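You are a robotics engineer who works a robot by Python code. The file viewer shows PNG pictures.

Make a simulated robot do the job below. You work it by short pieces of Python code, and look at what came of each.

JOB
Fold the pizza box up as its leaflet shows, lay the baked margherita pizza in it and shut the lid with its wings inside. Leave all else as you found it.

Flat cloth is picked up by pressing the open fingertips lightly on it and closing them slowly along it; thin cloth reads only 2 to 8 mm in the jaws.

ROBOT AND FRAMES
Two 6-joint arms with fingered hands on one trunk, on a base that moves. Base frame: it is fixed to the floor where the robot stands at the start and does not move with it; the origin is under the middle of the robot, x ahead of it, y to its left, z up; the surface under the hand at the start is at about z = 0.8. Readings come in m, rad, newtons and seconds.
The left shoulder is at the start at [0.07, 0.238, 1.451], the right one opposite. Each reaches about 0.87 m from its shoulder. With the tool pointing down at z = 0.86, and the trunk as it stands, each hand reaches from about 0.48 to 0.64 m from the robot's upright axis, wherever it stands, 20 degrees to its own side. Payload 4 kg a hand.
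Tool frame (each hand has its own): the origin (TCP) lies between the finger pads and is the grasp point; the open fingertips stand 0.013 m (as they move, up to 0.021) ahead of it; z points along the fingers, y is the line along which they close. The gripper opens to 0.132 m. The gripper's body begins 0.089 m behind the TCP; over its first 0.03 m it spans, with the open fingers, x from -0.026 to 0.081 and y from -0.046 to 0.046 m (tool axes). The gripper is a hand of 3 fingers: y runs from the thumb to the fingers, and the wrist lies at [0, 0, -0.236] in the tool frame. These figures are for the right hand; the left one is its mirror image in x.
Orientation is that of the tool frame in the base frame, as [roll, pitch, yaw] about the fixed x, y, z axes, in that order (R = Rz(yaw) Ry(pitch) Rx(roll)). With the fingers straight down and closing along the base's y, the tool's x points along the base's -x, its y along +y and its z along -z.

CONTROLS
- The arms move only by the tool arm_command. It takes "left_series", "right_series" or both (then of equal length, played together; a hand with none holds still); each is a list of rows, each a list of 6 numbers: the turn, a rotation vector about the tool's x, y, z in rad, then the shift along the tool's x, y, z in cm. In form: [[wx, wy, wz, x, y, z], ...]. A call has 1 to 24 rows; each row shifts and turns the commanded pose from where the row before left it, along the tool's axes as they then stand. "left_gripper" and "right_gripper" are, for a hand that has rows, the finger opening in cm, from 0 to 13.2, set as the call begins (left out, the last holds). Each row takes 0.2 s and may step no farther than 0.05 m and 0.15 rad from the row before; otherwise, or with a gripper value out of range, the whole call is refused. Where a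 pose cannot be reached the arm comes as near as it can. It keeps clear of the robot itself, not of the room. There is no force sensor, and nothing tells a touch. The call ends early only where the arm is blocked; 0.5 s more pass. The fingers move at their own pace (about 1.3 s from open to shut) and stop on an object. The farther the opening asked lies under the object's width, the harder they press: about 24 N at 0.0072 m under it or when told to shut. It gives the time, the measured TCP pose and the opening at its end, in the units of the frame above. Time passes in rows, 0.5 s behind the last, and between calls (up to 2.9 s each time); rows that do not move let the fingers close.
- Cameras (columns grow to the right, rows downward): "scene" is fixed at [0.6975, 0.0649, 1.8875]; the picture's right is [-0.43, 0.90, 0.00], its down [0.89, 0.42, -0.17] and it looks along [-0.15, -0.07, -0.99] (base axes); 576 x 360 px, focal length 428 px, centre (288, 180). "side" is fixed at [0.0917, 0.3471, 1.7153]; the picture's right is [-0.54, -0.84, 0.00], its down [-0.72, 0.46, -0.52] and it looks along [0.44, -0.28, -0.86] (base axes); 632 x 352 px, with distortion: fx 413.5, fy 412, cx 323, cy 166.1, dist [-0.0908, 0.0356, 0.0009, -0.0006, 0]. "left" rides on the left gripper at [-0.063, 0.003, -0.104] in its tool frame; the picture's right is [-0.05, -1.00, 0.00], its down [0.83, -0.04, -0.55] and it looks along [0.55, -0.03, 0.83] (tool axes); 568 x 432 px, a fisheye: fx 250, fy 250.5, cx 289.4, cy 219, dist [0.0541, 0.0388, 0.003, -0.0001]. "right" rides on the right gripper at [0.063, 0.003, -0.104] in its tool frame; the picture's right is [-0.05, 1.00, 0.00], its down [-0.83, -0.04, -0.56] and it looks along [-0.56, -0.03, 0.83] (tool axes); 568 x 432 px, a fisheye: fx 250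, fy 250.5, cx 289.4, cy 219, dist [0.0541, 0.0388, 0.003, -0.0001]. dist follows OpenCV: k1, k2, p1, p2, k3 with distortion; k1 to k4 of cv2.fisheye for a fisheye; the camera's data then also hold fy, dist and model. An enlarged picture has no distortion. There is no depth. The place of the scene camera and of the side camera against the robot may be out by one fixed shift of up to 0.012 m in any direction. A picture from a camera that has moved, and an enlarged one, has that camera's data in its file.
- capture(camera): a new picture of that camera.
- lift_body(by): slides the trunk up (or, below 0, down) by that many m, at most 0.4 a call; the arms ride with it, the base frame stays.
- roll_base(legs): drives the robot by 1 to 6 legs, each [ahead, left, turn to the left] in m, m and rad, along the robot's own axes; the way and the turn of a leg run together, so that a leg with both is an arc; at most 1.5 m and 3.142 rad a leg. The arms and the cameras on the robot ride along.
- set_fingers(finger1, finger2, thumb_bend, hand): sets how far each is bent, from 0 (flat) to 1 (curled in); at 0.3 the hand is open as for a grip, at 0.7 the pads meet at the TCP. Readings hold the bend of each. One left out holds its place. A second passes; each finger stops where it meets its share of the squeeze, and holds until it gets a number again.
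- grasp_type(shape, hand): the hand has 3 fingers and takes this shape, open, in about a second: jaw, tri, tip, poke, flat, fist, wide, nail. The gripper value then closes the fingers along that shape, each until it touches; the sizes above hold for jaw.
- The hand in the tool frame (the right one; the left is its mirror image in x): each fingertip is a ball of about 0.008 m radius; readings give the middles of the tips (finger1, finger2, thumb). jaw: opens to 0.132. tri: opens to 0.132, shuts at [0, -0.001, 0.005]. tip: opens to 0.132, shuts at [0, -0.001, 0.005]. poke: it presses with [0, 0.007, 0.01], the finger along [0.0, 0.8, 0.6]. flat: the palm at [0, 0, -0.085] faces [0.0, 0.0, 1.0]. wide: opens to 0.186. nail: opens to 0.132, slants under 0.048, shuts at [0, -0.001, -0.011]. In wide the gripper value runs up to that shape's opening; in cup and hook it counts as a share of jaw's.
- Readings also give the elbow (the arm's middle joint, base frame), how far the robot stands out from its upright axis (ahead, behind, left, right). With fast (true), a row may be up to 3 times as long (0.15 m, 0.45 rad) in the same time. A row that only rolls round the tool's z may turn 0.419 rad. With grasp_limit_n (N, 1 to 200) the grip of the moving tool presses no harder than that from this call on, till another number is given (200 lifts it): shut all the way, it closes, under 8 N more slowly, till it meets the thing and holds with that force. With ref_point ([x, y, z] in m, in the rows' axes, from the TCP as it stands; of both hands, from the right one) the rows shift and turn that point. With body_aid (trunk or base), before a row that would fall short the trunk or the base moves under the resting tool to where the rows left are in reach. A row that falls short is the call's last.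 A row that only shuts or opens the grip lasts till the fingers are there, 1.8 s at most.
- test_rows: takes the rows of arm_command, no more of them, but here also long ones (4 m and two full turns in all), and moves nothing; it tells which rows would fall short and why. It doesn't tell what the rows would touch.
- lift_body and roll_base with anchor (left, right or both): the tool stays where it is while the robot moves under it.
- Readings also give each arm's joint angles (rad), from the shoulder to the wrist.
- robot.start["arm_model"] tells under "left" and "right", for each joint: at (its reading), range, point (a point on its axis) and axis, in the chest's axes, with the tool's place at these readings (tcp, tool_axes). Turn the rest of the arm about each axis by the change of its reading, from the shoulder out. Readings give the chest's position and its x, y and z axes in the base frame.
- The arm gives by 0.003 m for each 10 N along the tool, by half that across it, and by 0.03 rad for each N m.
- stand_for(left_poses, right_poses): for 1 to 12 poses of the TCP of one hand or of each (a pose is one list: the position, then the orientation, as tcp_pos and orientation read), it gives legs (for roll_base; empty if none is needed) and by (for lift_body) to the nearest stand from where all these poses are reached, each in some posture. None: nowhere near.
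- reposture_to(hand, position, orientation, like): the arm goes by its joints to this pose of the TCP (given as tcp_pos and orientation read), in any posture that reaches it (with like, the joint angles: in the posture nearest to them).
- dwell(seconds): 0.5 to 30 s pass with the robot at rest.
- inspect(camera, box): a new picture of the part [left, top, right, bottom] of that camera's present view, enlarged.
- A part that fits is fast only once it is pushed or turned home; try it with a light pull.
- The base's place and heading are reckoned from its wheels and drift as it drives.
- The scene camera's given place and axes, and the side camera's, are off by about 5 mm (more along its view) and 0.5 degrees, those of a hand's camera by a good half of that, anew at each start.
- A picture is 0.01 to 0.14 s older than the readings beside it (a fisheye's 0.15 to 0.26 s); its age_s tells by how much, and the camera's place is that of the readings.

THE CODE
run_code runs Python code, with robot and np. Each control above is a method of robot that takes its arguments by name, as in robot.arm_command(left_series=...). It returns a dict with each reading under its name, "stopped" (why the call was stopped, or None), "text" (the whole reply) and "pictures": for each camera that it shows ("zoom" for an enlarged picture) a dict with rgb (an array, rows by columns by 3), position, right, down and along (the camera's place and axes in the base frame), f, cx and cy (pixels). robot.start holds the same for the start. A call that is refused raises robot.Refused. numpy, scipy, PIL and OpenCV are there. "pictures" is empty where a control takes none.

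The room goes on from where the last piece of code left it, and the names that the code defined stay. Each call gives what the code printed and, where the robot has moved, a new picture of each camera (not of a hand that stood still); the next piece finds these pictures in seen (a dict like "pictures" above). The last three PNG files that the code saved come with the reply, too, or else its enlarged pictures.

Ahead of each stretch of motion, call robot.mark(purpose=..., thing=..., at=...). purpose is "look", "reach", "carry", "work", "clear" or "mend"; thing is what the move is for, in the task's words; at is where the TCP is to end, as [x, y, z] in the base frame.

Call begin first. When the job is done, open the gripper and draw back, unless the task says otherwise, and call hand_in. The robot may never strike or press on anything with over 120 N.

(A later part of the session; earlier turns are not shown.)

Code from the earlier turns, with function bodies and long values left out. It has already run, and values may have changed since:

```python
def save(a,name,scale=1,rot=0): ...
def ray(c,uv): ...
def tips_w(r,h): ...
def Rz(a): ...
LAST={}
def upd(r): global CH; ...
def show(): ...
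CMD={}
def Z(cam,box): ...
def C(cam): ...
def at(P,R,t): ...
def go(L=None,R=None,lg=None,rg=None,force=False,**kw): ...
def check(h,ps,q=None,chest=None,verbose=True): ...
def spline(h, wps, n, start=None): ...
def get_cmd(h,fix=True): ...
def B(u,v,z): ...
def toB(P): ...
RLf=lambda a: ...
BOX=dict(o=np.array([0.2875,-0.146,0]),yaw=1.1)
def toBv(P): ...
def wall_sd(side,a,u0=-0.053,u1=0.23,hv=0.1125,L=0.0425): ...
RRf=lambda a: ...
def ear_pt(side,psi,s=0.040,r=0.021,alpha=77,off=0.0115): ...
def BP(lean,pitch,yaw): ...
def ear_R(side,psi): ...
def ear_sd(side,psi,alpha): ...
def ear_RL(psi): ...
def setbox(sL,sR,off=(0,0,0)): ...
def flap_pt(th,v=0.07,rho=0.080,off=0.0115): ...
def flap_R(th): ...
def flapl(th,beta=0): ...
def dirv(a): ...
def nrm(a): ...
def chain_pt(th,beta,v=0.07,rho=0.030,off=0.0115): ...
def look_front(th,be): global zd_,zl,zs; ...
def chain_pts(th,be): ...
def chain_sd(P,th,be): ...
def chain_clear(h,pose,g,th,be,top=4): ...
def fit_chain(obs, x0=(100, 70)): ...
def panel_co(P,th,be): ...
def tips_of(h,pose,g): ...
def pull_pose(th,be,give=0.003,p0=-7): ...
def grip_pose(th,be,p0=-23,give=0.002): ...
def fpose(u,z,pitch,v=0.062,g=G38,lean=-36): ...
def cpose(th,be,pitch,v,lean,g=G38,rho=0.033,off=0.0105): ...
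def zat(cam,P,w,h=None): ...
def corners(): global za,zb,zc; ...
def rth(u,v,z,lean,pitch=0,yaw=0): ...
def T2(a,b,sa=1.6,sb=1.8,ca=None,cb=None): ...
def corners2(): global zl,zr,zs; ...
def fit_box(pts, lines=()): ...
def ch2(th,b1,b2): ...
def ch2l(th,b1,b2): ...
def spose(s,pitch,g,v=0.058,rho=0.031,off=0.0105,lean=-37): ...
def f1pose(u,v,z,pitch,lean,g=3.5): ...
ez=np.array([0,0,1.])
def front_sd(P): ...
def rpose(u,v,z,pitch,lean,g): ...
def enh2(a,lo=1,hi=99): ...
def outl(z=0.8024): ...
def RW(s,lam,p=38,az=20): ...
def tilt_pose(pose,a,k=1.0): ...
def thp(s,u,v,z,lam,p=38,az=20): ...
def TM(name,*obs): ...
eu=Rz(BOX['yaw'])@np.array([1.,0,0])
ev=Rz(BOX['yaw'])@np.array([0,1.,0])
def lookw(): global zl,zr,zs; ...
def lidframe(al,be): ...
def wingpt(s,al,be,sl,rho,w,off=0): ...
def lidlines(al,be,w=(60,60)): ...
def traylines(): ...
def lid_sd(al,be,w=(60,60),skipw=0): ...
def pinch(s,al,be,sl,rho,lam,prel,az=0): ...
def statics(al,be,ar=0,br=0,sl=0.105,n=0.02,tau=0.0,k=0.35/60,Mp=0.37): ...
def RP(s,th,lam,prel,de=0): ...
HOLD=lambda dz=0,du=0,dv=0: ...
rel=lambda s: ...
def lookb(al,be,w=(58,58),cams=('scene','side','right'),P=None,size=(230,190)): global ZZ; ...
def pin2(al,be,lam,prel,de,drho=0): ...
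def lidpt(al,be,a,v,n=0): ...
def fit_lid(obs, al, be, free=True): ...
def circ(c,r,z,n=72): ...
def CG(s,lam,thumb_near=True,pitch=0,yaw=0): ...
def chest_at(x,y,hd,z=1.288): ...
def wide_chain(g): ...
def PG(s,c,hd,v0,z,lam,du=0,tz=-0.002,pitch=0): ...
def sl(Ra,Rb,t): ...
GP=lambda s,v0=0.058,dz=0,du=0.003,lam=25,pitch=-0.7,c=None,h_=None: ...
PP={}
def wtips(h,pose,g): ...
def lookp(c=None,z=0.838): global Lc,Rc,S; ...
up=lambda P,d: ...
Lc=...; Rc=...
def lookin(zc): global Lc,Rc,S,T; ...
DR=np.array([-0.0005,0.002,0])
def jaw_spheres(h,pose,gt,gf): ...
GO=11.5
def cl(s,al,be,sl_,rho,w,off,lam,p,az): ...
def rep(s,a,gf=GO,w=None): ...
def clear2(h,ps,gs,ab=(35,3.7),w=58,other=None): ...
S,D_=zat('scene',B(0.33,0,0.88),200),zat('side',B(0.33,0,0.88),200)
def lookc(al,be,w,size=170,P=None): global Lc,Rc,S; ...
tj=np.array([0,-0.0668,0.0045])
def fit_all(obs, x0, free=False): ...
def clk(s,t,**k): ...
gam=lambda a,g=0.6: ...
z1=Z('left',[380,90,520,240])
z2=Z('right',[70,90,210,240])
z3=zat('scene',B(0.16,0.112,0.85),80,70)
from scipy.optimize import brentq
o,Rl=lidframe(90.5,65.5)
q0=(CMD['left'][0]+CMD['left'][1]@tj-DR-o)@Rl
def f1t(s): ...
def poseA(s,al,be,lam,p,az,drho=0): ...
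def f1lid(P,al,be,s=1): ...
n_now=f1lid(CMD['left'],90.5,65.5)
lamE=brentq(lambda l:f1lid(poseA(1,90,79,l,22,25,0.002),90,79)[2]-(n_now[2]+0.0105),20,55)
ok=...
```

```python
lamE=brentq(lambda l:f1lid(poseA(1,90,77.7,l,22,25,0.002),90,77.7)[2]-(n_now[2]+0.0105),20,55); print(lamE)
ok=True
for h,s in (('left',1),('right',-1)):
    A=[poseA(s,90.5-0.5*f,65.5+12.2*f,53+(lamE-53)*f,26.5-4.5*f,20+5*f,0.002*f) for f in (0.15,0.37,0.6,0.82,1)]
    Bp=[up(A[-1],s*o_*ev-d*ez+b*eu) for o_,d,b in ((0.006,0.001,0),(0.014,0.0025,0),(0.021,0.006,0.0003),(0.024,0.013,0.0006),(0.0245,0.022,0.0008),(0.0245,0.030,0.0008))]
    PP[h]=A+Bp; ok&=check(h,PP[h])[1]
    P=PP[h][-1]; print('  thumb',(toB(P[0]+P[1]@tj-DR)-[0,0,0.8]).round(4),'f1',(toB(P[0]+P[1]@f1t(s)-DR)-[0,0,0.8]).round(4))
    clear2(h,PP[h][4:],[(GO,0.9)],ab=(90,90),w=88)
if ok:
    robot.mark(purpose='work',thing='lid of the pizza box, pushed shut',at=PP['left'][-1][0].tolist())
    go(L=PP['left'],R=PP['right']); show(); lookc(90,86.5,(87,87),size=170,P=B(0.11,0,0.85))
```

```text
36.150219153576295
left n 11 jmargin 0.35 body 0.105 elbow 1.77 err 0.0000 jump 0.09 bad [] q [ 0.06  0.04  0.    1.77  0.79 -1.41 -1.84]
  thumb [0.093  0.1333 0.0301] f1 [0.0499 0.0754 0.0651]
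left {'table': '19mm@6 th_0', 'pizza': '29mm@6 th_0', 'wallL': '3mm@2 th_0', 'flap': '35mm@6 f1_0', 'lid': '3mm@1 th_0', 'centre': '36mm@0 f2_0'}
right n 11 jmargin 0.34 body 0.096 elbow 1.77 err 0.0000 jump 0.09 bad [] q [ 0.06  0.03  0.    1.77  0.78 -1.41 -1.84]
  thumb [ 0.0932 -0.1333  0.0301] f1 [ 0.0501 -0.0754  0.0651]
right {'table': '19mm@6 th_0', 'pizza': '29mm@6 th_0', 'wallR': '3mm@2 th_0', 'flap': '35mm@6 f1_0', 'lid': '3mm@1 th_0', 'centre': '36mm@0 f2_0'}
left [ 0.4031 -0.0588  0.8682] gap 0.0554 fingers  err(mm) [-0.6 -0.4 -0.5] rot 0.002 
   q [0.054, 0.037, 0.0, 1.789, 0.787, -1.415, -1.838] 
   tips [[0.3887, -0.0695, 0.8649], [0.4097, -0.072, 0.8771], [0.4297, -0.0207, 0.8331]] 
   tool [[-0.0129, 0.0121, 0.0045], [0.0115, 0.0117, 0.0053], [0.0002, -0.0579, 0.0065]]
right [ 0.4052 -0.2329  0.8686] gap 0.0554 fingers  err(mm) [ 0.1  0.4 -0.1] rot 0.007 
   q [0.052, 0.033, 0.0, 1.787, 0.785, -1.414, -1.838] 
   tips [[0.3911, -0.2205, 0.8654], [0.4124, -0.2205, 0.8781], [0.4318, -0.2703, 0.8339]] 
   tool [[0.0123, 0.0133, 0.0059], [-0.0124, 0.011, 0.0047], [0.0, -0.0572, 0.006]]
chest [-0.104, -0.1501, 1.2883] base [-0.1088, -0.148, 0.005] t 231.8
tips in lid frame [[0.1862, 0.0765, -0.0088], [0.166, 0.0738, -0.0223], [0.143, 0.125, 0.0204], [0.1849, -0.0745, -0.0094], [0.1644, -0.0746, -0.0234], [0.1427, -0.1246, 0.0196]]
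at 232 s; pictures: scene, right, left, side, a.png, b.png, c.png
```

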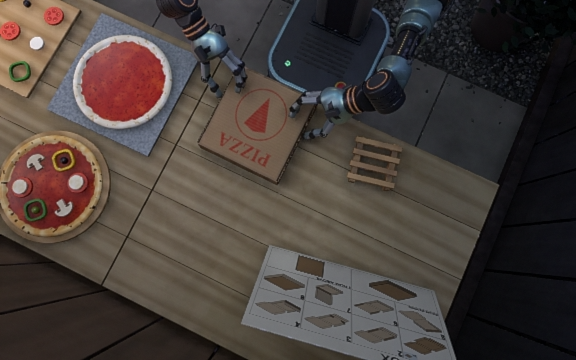

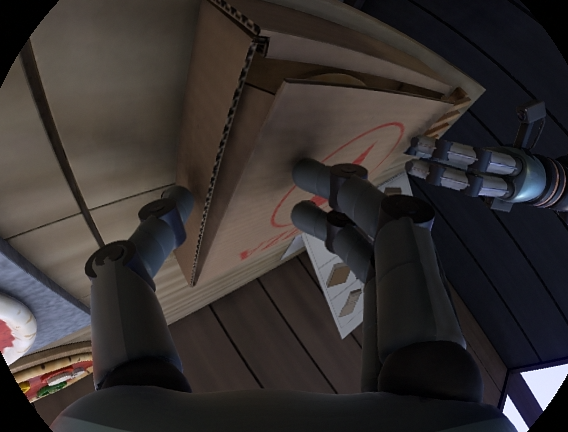

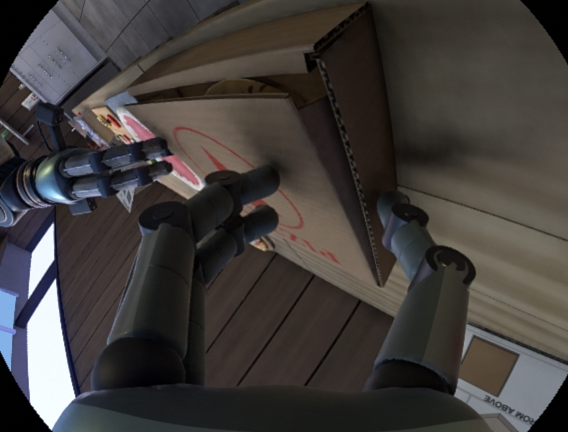

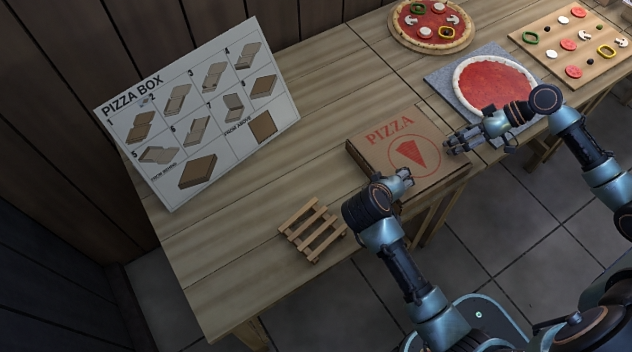

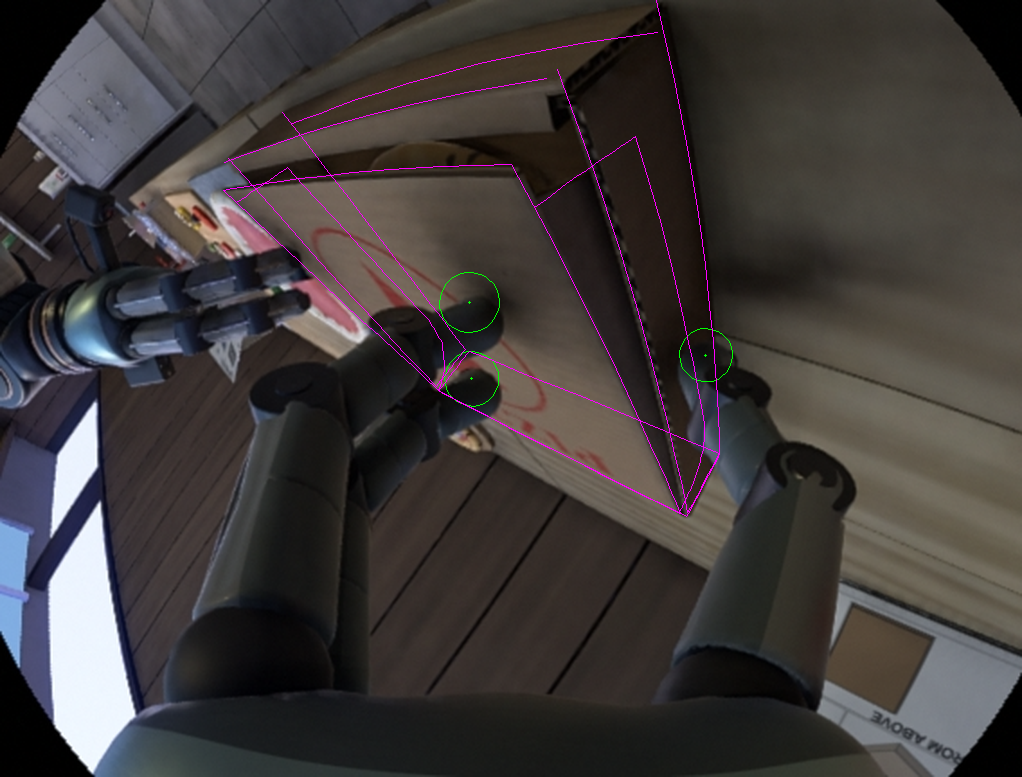

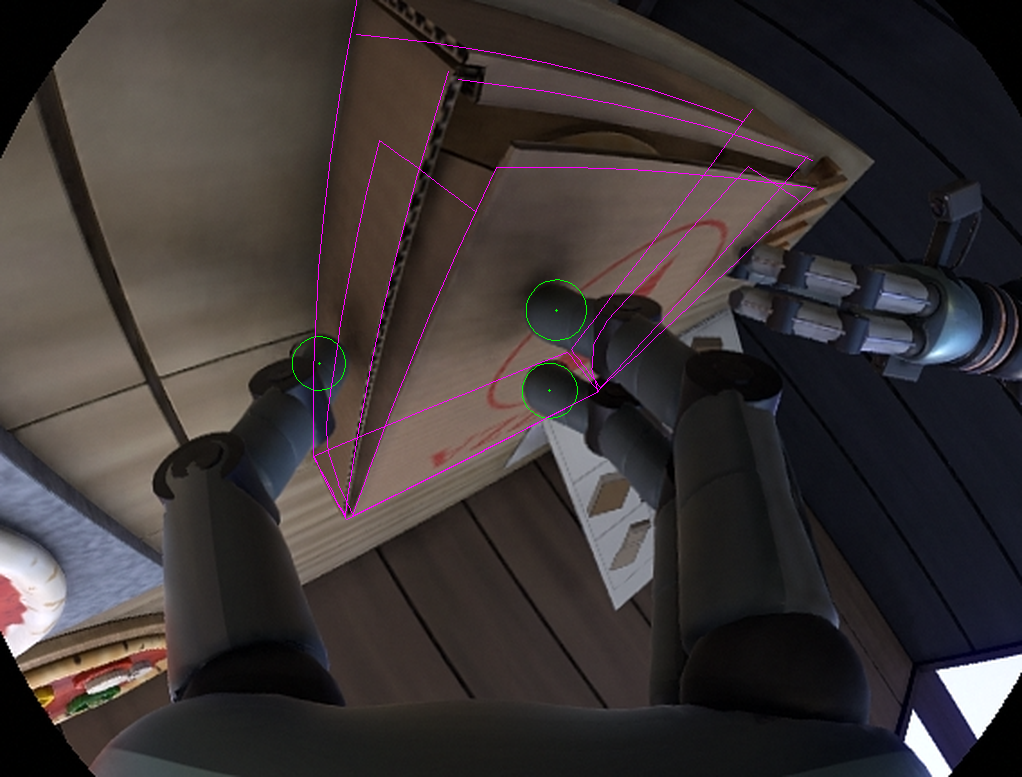

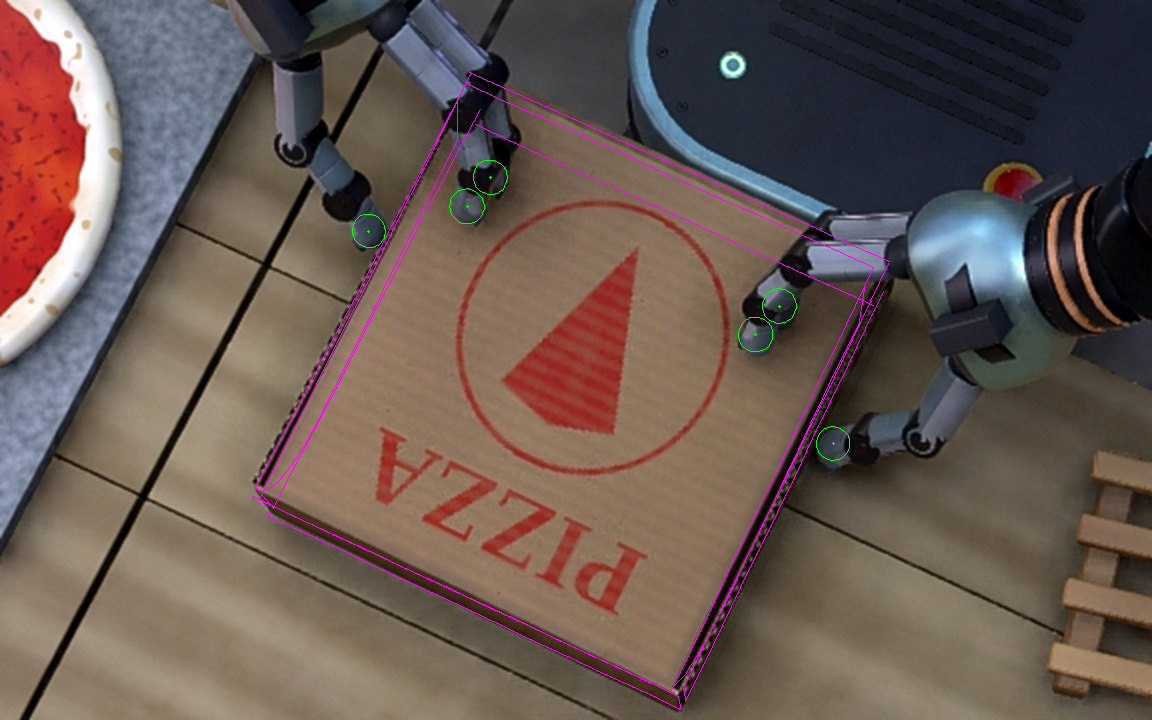

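```python
z1=Z('left',[250,20,370,140]); z2=Z('right',[215,10,335,130]); z3=zat('side',B(0.005,-0.03,0.85),70,50)
save(gam(z1['rgb']),'a.png',1.6);save(gam(z2['rgb']),'b.png',1.6);save(gam(z3['rgb']),'c.png',2)
def onv(c,px,sc,v):
    d=Rz(-BOX['yaw'])@ray(c,np.array(px,float)/sc); p=toB(c['position']-DR); return (p+d*(v-p[1])/d[1]-[0,0,0.8]).round(4)
print(onv(Lc,(512,166),1.8,0.108),onv(Lc,(555,131),1.8,0.109),onv(Lc,(550,95),1.8,0.109))
print(onv(Rc,(513,143),1.8,-0.107),onv(Rc,(478,104),1.8,-0.108),onv(Rc,(485,68),1.8,-0.108))
```

```text
[0.0102 0.108  0.0585] [0.0106 0.109  0.0462] [0.0044 0.109  0.0439]
[ 0.0049 -0.107   0.0586] [ 0.0034 -0.108   0.0483] [-0.0025 -0.108   0.0468]
at 232 s; pictures: a.png, b.png, c.png
```

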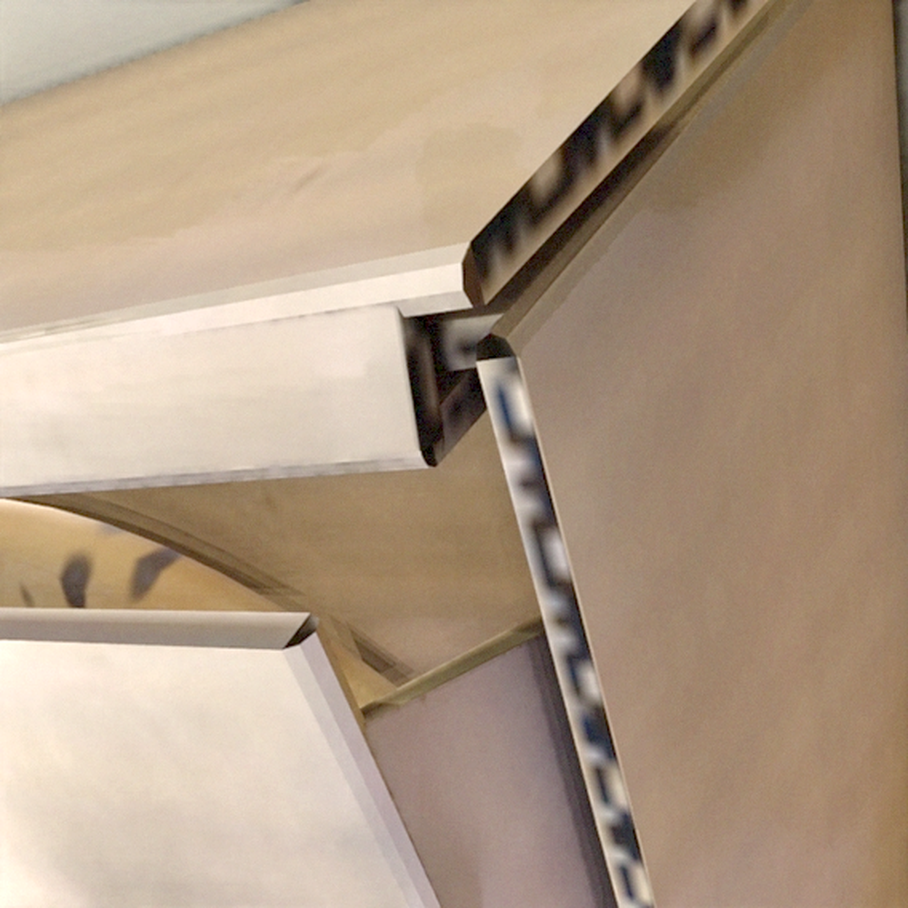

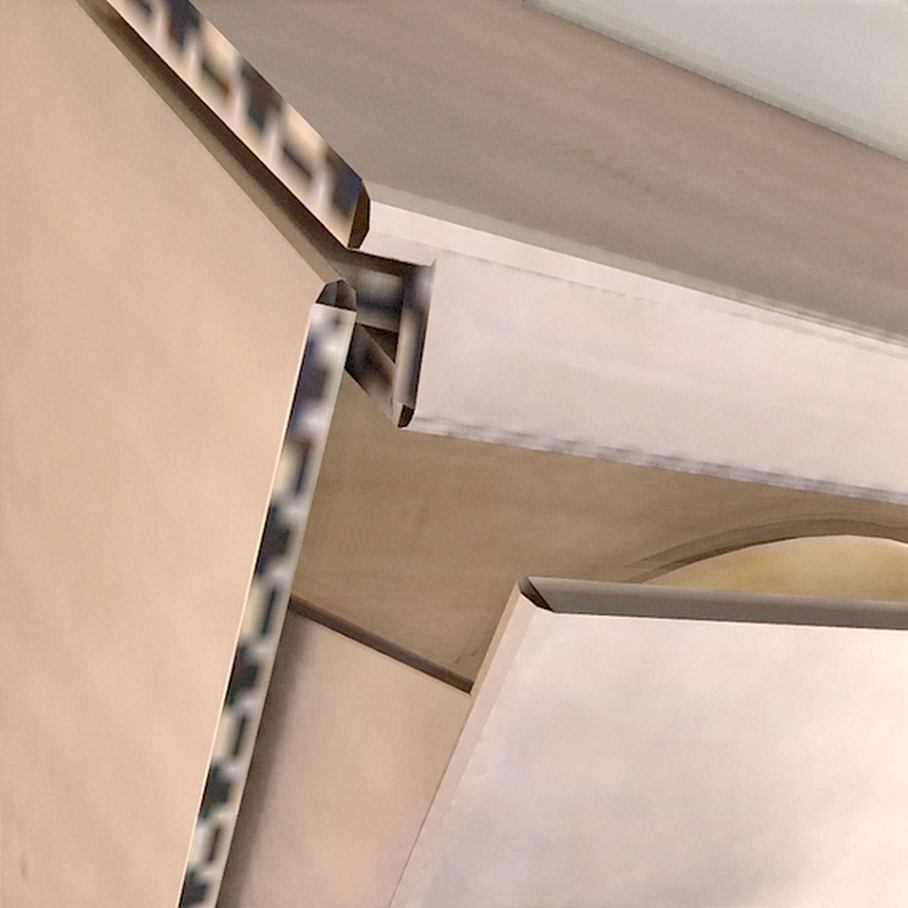

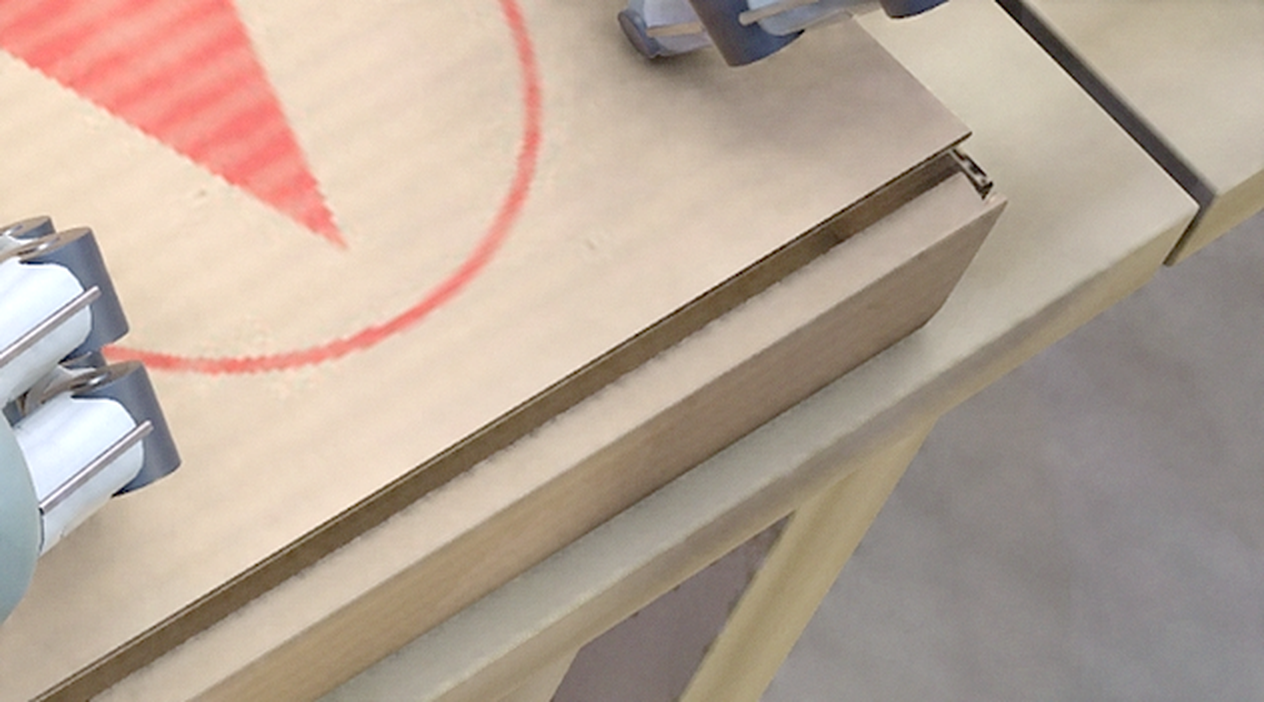

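```python
for h,s in (('left',1),('right',-1)):
    P0=CMD[h]; PP[h]=[up(P0,s*o_*ev-d*ez+b*eu) for o_,d,b in ((0.001,0.003,0.0007),(0.002,0.007,0.0012),(0.0025,0.011,0.0012),(0.0025,0.0135,0.0012))]
robot.mark(purpose='work',thing='lid of the pizza box, pressed home',at=PP['left'][-1][0].tolist())
go(L=PP['left'],R=PP['right']); show()
print((toBv(np.array(list(tips_w(LAST,'left'))+list(tips_w(LAST,'right')))-DR)-[0,0,0.8]).round(4))
z1=Z('left',[230,10,400,180]); z2=Z('right',[190,0,360,170]); z3=zat('side',B(0.08,-0.03,0.85),130,100)
save(gam(z1['rgb']),'a.png',1.6);save(gam(z2['rgb']),'b.png',1.6);save(gam(z3['rgb']),'c.png',2)
```

```text
left [ 0.404  -0.0555  0.8564] gap 0.0547 fingers  err(mm) [-0.9  0.4  1.2] rot 0.002 
   q [0.051, 0.044, 0.0, 1.749, 0.799, -1.384, -1.866] 
   tips [[0.3905, -0.065, 0.8528], [0.4106, -0.0687, 0.8653], [0.4306, -0.0174, 0.8213]] 
   tool [[-0.0124, 0.0107, 0.0042], [0.0115, 0.0117, 0.0053], [0.0002, -0.0579, 0.0065]]
right [ 0.4069 -0.2357  0.8566] gap 0.0534 fingers  err(mm) [0.6 0.1 1.4] rot 0.006 
   q [0.051, 0.038, 0.0, 1.747, 0.799, -1.382, -1.868] 
   tips [[0.394, -0.2255, 0.8525], [0.4142, -0.2233, 0.8661], [0.4334, -0.2731, 0.8218]] 
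   tool [[0.012, 0.0107, 0.0054], [-0.0124, 0.011, 0.0047], [0.0, -0.0572, 0.006]]
chest [-0.1045, -0.15, 1.2883] base [-0.1088, -0.148, 0.005] t 233.1
[[ 0.05    0.0809  0.0528]
 [ 0.07    0.0771  0.0653]
 [ 0.0904  0.1283  0.0213]
 [ 0.0524 -0.0795  0.0525]
 [ 0.0726 -0.0775  0.0661]
 [ 0.0915 -0.1274  0.0218]]
at 233 s; pictures: scene, right, left, side, a.png, b.png, c.png
```

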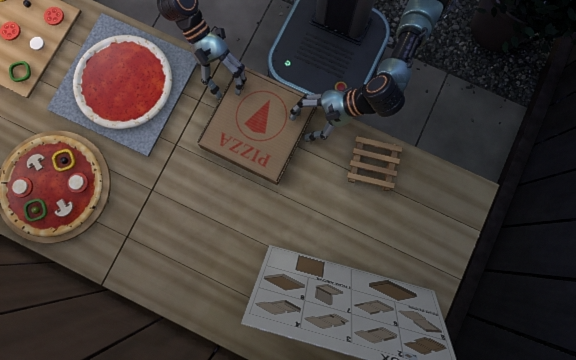

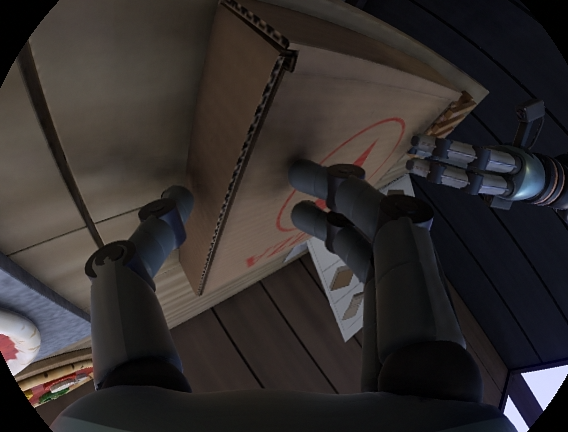

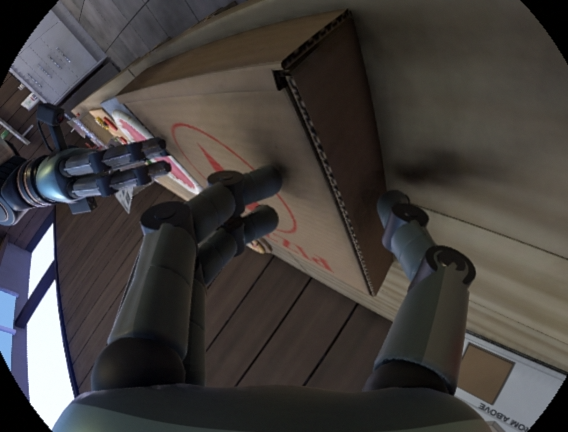

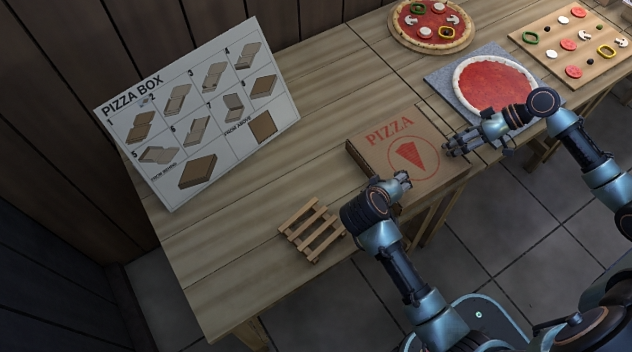

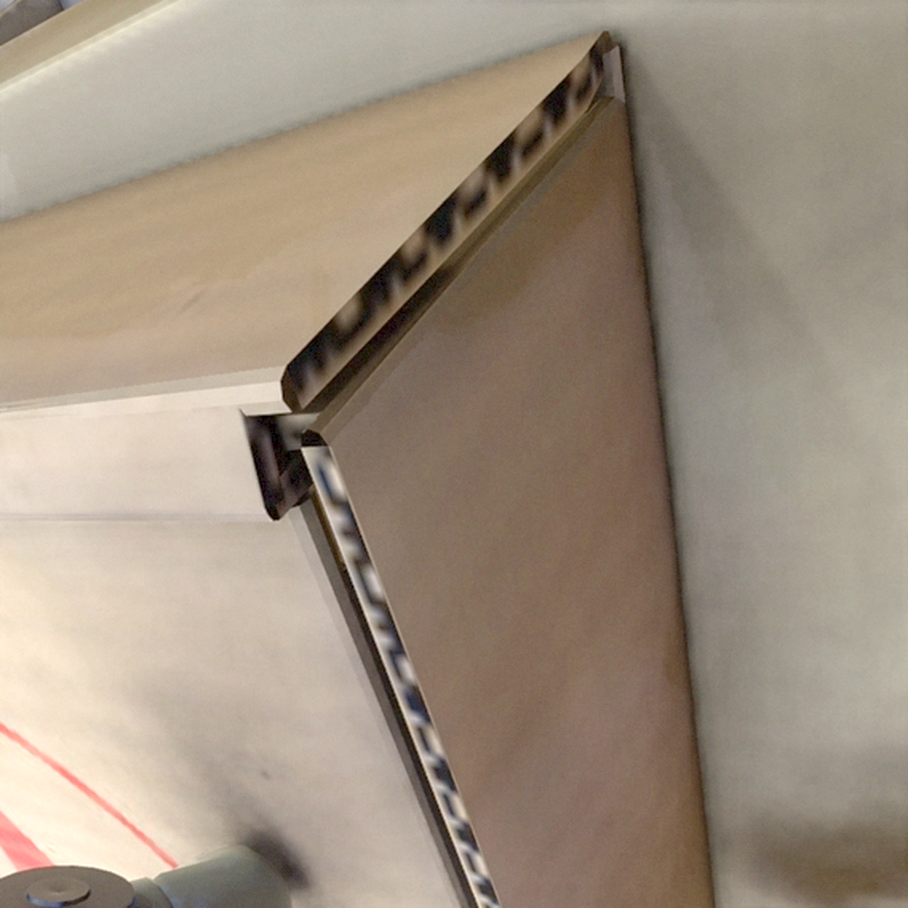

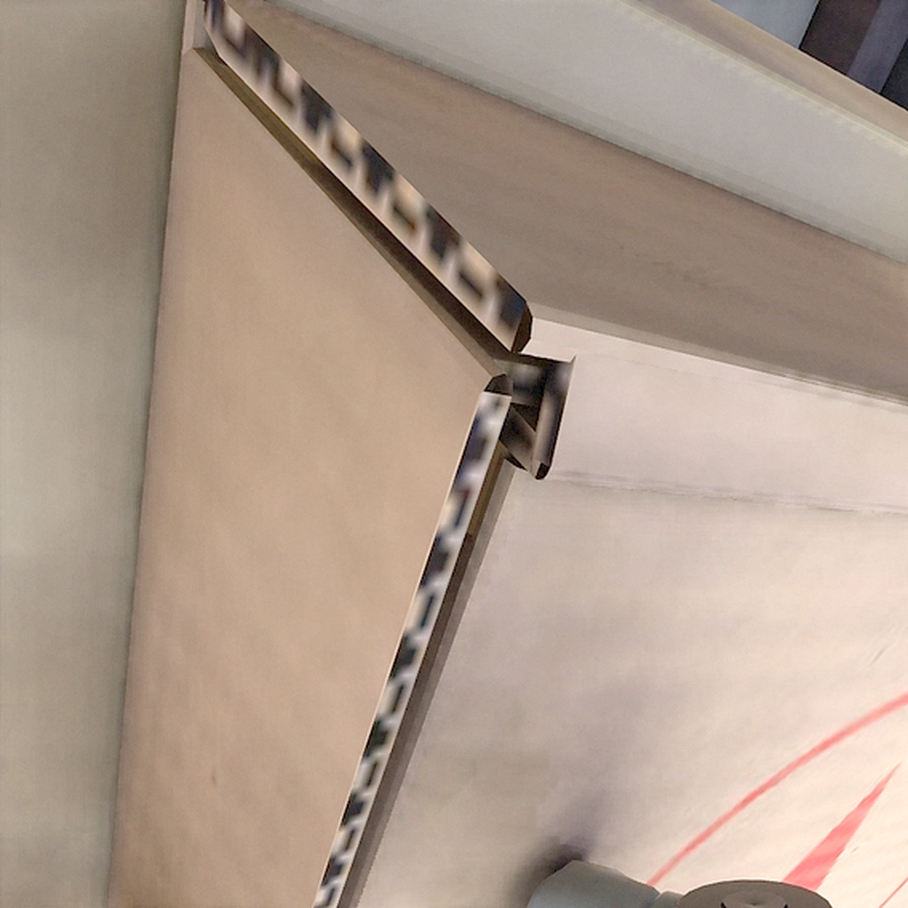

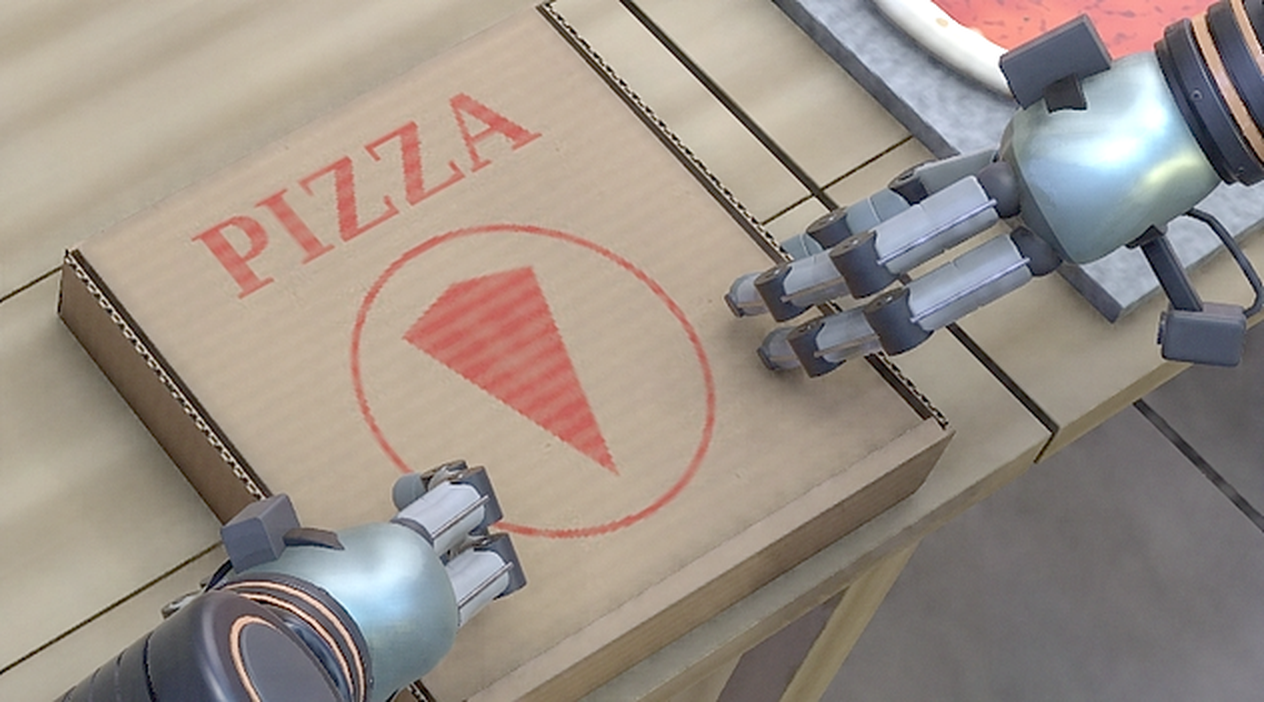

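```python
for h,s in (('left',1),('right',-1)):
    P0=CMD[h]; PP[h]=[up(P0,s*o_*ev+d*ez) for o_,d in ((0.0,0.002),(0.0005,0.005),(0.002,0.010),(0.005,0.016))]
robot.mark(purpose='clear',thing='shut pizza box',at=PP['left'][-1][0].tolist())
go(L=PP['left'],R=PP['right']); show()
z1=Z('left',[230,10,400,180]); z2=Z('right',[190,0,360,170]); z3=zat('side',B(0.08,-0.03,0.85),130,100)
save(gam(z1['rgb']),'a.png',1.6);save(gam(z2['rgb']),'b.png',1.6);save(gam(z3['rgb']),'c.png',2); ref_side=z3['rgb'].copy()
```

```text
left [ 0.4044 -0.051   0.8724] gap 0.0556 fingers  err(mm) [-0.5 -0.1  1.2] rot 0.004 
   q [0.058, 0.063, 0.0, 1.792, 0.81, -1.415, -1.829] 
   tips [[0.3913, -0.0626, 0.8674], [0.411, -0.0642, 0.8813], [0.4311, -0.0129, 0.8373]] 
   tool [[-0.0126, 0.0114, 0.0066], [0.0115, 0.0117, 0.0053], [0.0002, -0.0579, 0.0065]]
right [ 0.4067 -0.2399  0.8723] gap 0.0536 fingers  err(mm) [0.3 0.9 1.1] rot 0.004 
   q [0.058, 0.056, 0.0, 1.791, 0.806, -1.415, -1.829] 
   tips [[0.3938, -0.2297, 0.8681], [0.414, -0.2274, 0.8817], [0.4332, -0.2774, 0.8377]] 
   tool [[0.012, 0.0107, 0.0054], [-0.0124, 0.011, 0.0047], [0.0, -0.0572, 0.006]]
chest [-0.104, -0.1501, 1.2883] base [-0.1088, -0.148, 0.005] t 234.4
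at 234 s; pictures: scene, right, left, side, a.png, b.png, c.png
```

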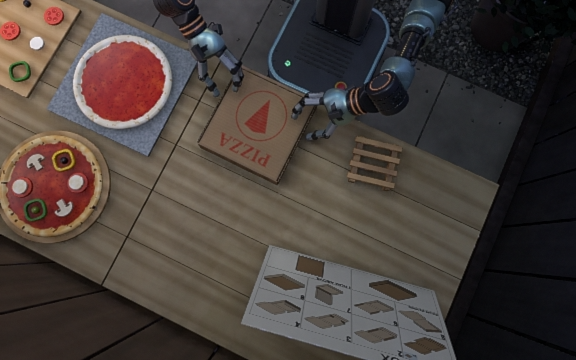

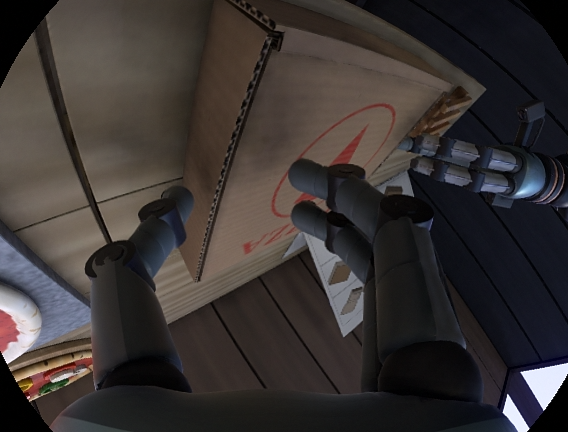

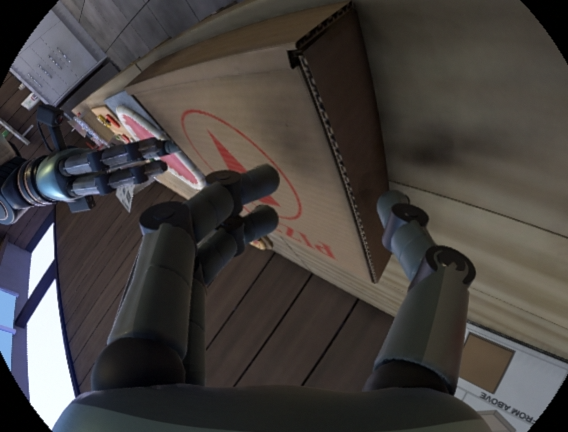

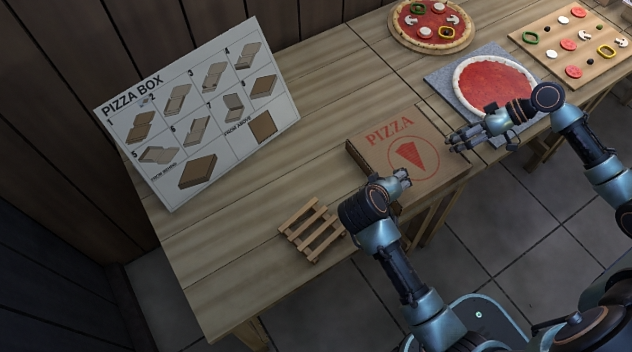

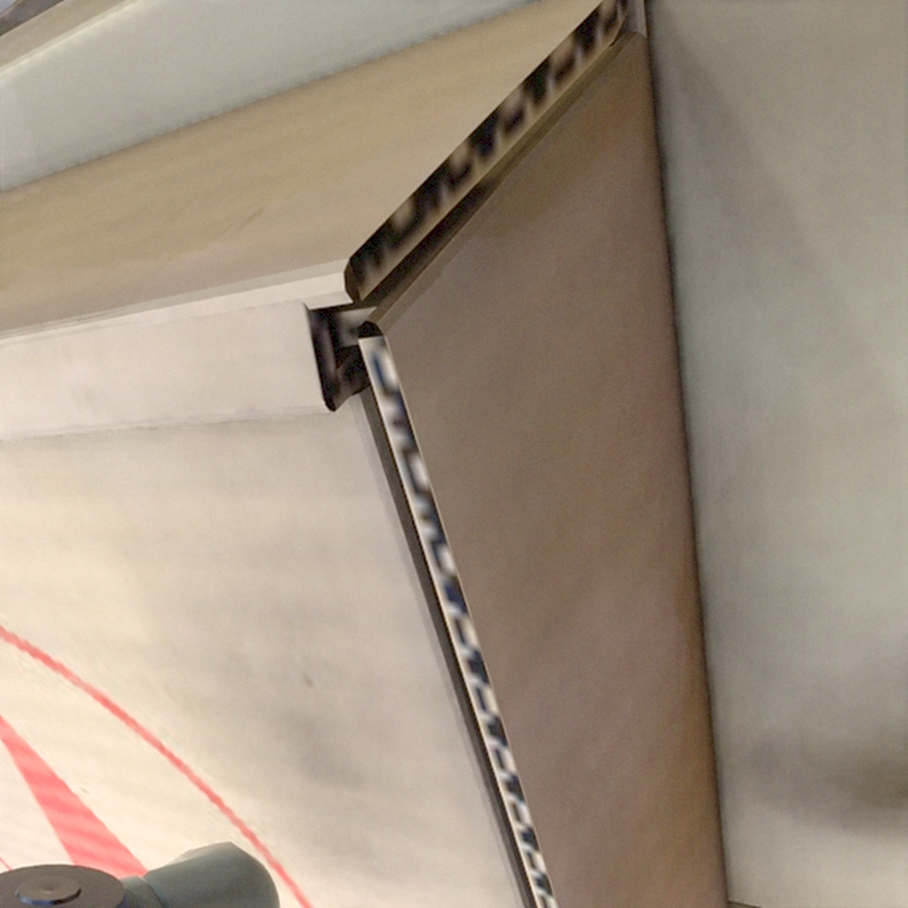

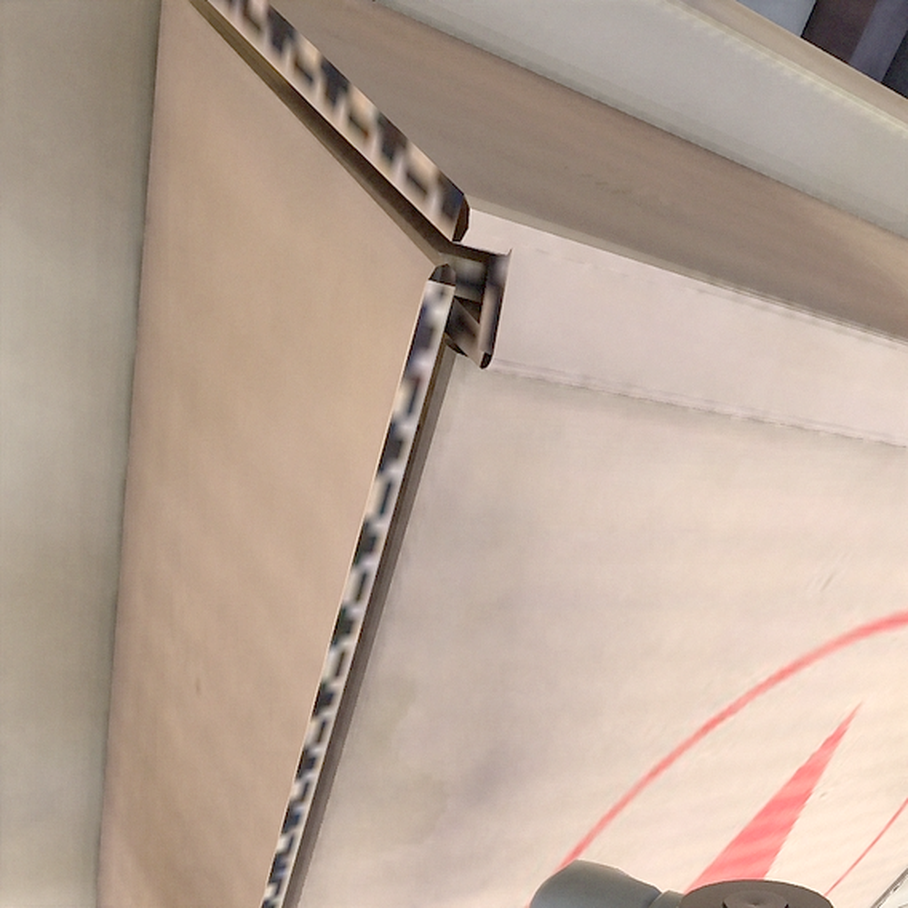

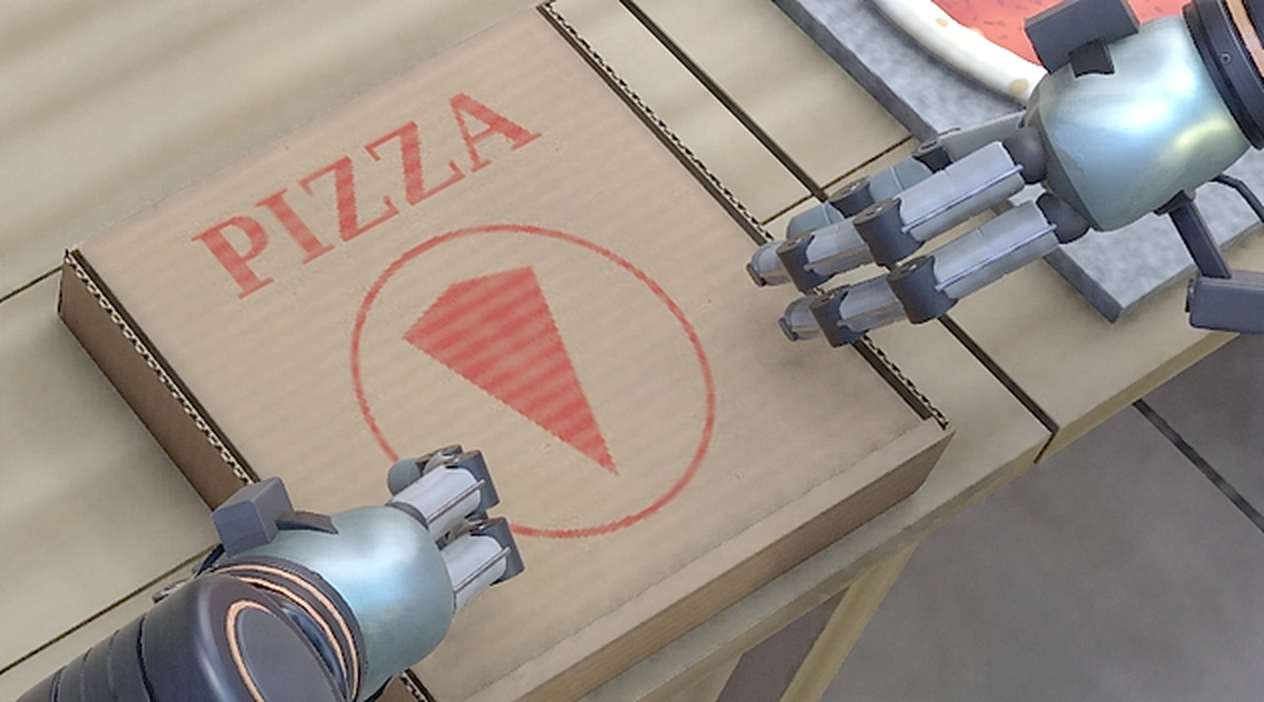

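```python
ok=True
for h,s in (('left',1),('right',-1)):
    P0=CMD[h]; Re=RW(s,32,35,20)
    PP[h]=spline(h,[up(P0,s*0.015*ev+0.035*ez),(P0[0]+s*0.085*ev+0.125*ez-0.045*eu,Re)],8); ok&=check(h,PP[h])[1]; clear2(h,PP[h],[13.2],ab=(90,90),w=88)
if ok:
    robot.mark(purpose='clear',thing='shut pizza box',at=PP['left'][-1][0].tolist())
    go(L=PP['left'],R=PP['right'],lg=13.2,rg=13.2); show()
z3=zat('side',B(0.08,-0.03,0.85),130,100); save(gam(z3['rgb']),'c.png',2)
a=C('scene')['rgb']; b=robot.start['pictures']['scene']['rgb']
save(np.vstack([gam(b,0.8),gam(a,0.8)]),'a.png',1.7)
a=C('side')['rgb']; b=robot.start['pictures']['side']['rgb']
save(np.vstack([gam(b,0.8),gam(a,0.8)]),'b.png',1.7)
```

```text
left n 8 jmargin 0.24 body 0.251 elbow 1.82 err 0.0000 jump 0.16 bad [] q [-0.15  0.65  0.    2.27  1.07 -1.1  -1.32]
left {'table': '39mm@0 th_0', 'pizza': '57mm@0 th_0', 'wallL': '29mm@0 th_0', 'lid': '35mm@0 th_0', 'trivet': '55mm@0 th_1', 'centre': '36mm@0 f2_0'}
right n 8 jmargin 0.24 body 0.243 elbow 1.82 err 0.0000 jump 0.16 bad [] q [-0.14  0.64  0.    2.27  1.06 -1.12 -1.32]
right {'table': '39mm@0 th_0', 'pizza': '57mm@0 th_0', 'wallR': '29mm@0 th_0', 'lid': '35mm@0 th_0', 'centre': '36mm@0 f2_0'}
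left [0.3582 0.034  0.9971] gap 0.1323 wide  err(mm) [-0.8  0.4  0.9] rot 0.006 
   q [-0.157, 0.674, 0.0, 2.285, 1.075, -1.094, -1.3] 
   tips [[0.3266, -0.0295, 1.0235], [0.3452, -0.0277, 1.0382], [0.3852, 0.0917, 0.957]] 
   tool [[-0.0122, 0.0745, 0.0049], [0.0116, 0.0742, 0.0051], [-0.0004, -0.0751, 0.0042]]
right [ 0.3608 -0.3258  0.9965] gap 0.1318 wide  err(mm) [-1.5  0.5  0.3] rot 0.003 
   q [-0.161, 0.67, 0.0, 2.288, 1.075, -1.089, -1.304] 
   tips [[0.3284, -0.2632, 1.0224], [0.347, -0.2631, 1.039], [0.3888, -0.3831, 0.9568]] 
   tool [[0.0125, 0.0739, 0.0053], [-0.0124, 0.0758, 0.0055], [0.0, -0.0751, 0.0037]]
chest [-0.1032, -0.1499, 1.2879] base [-0.1088, -0.148, 0.005] t 237.2
at 237 s; pictures: scene, right, left, side, c.png, a.png, b.png
```

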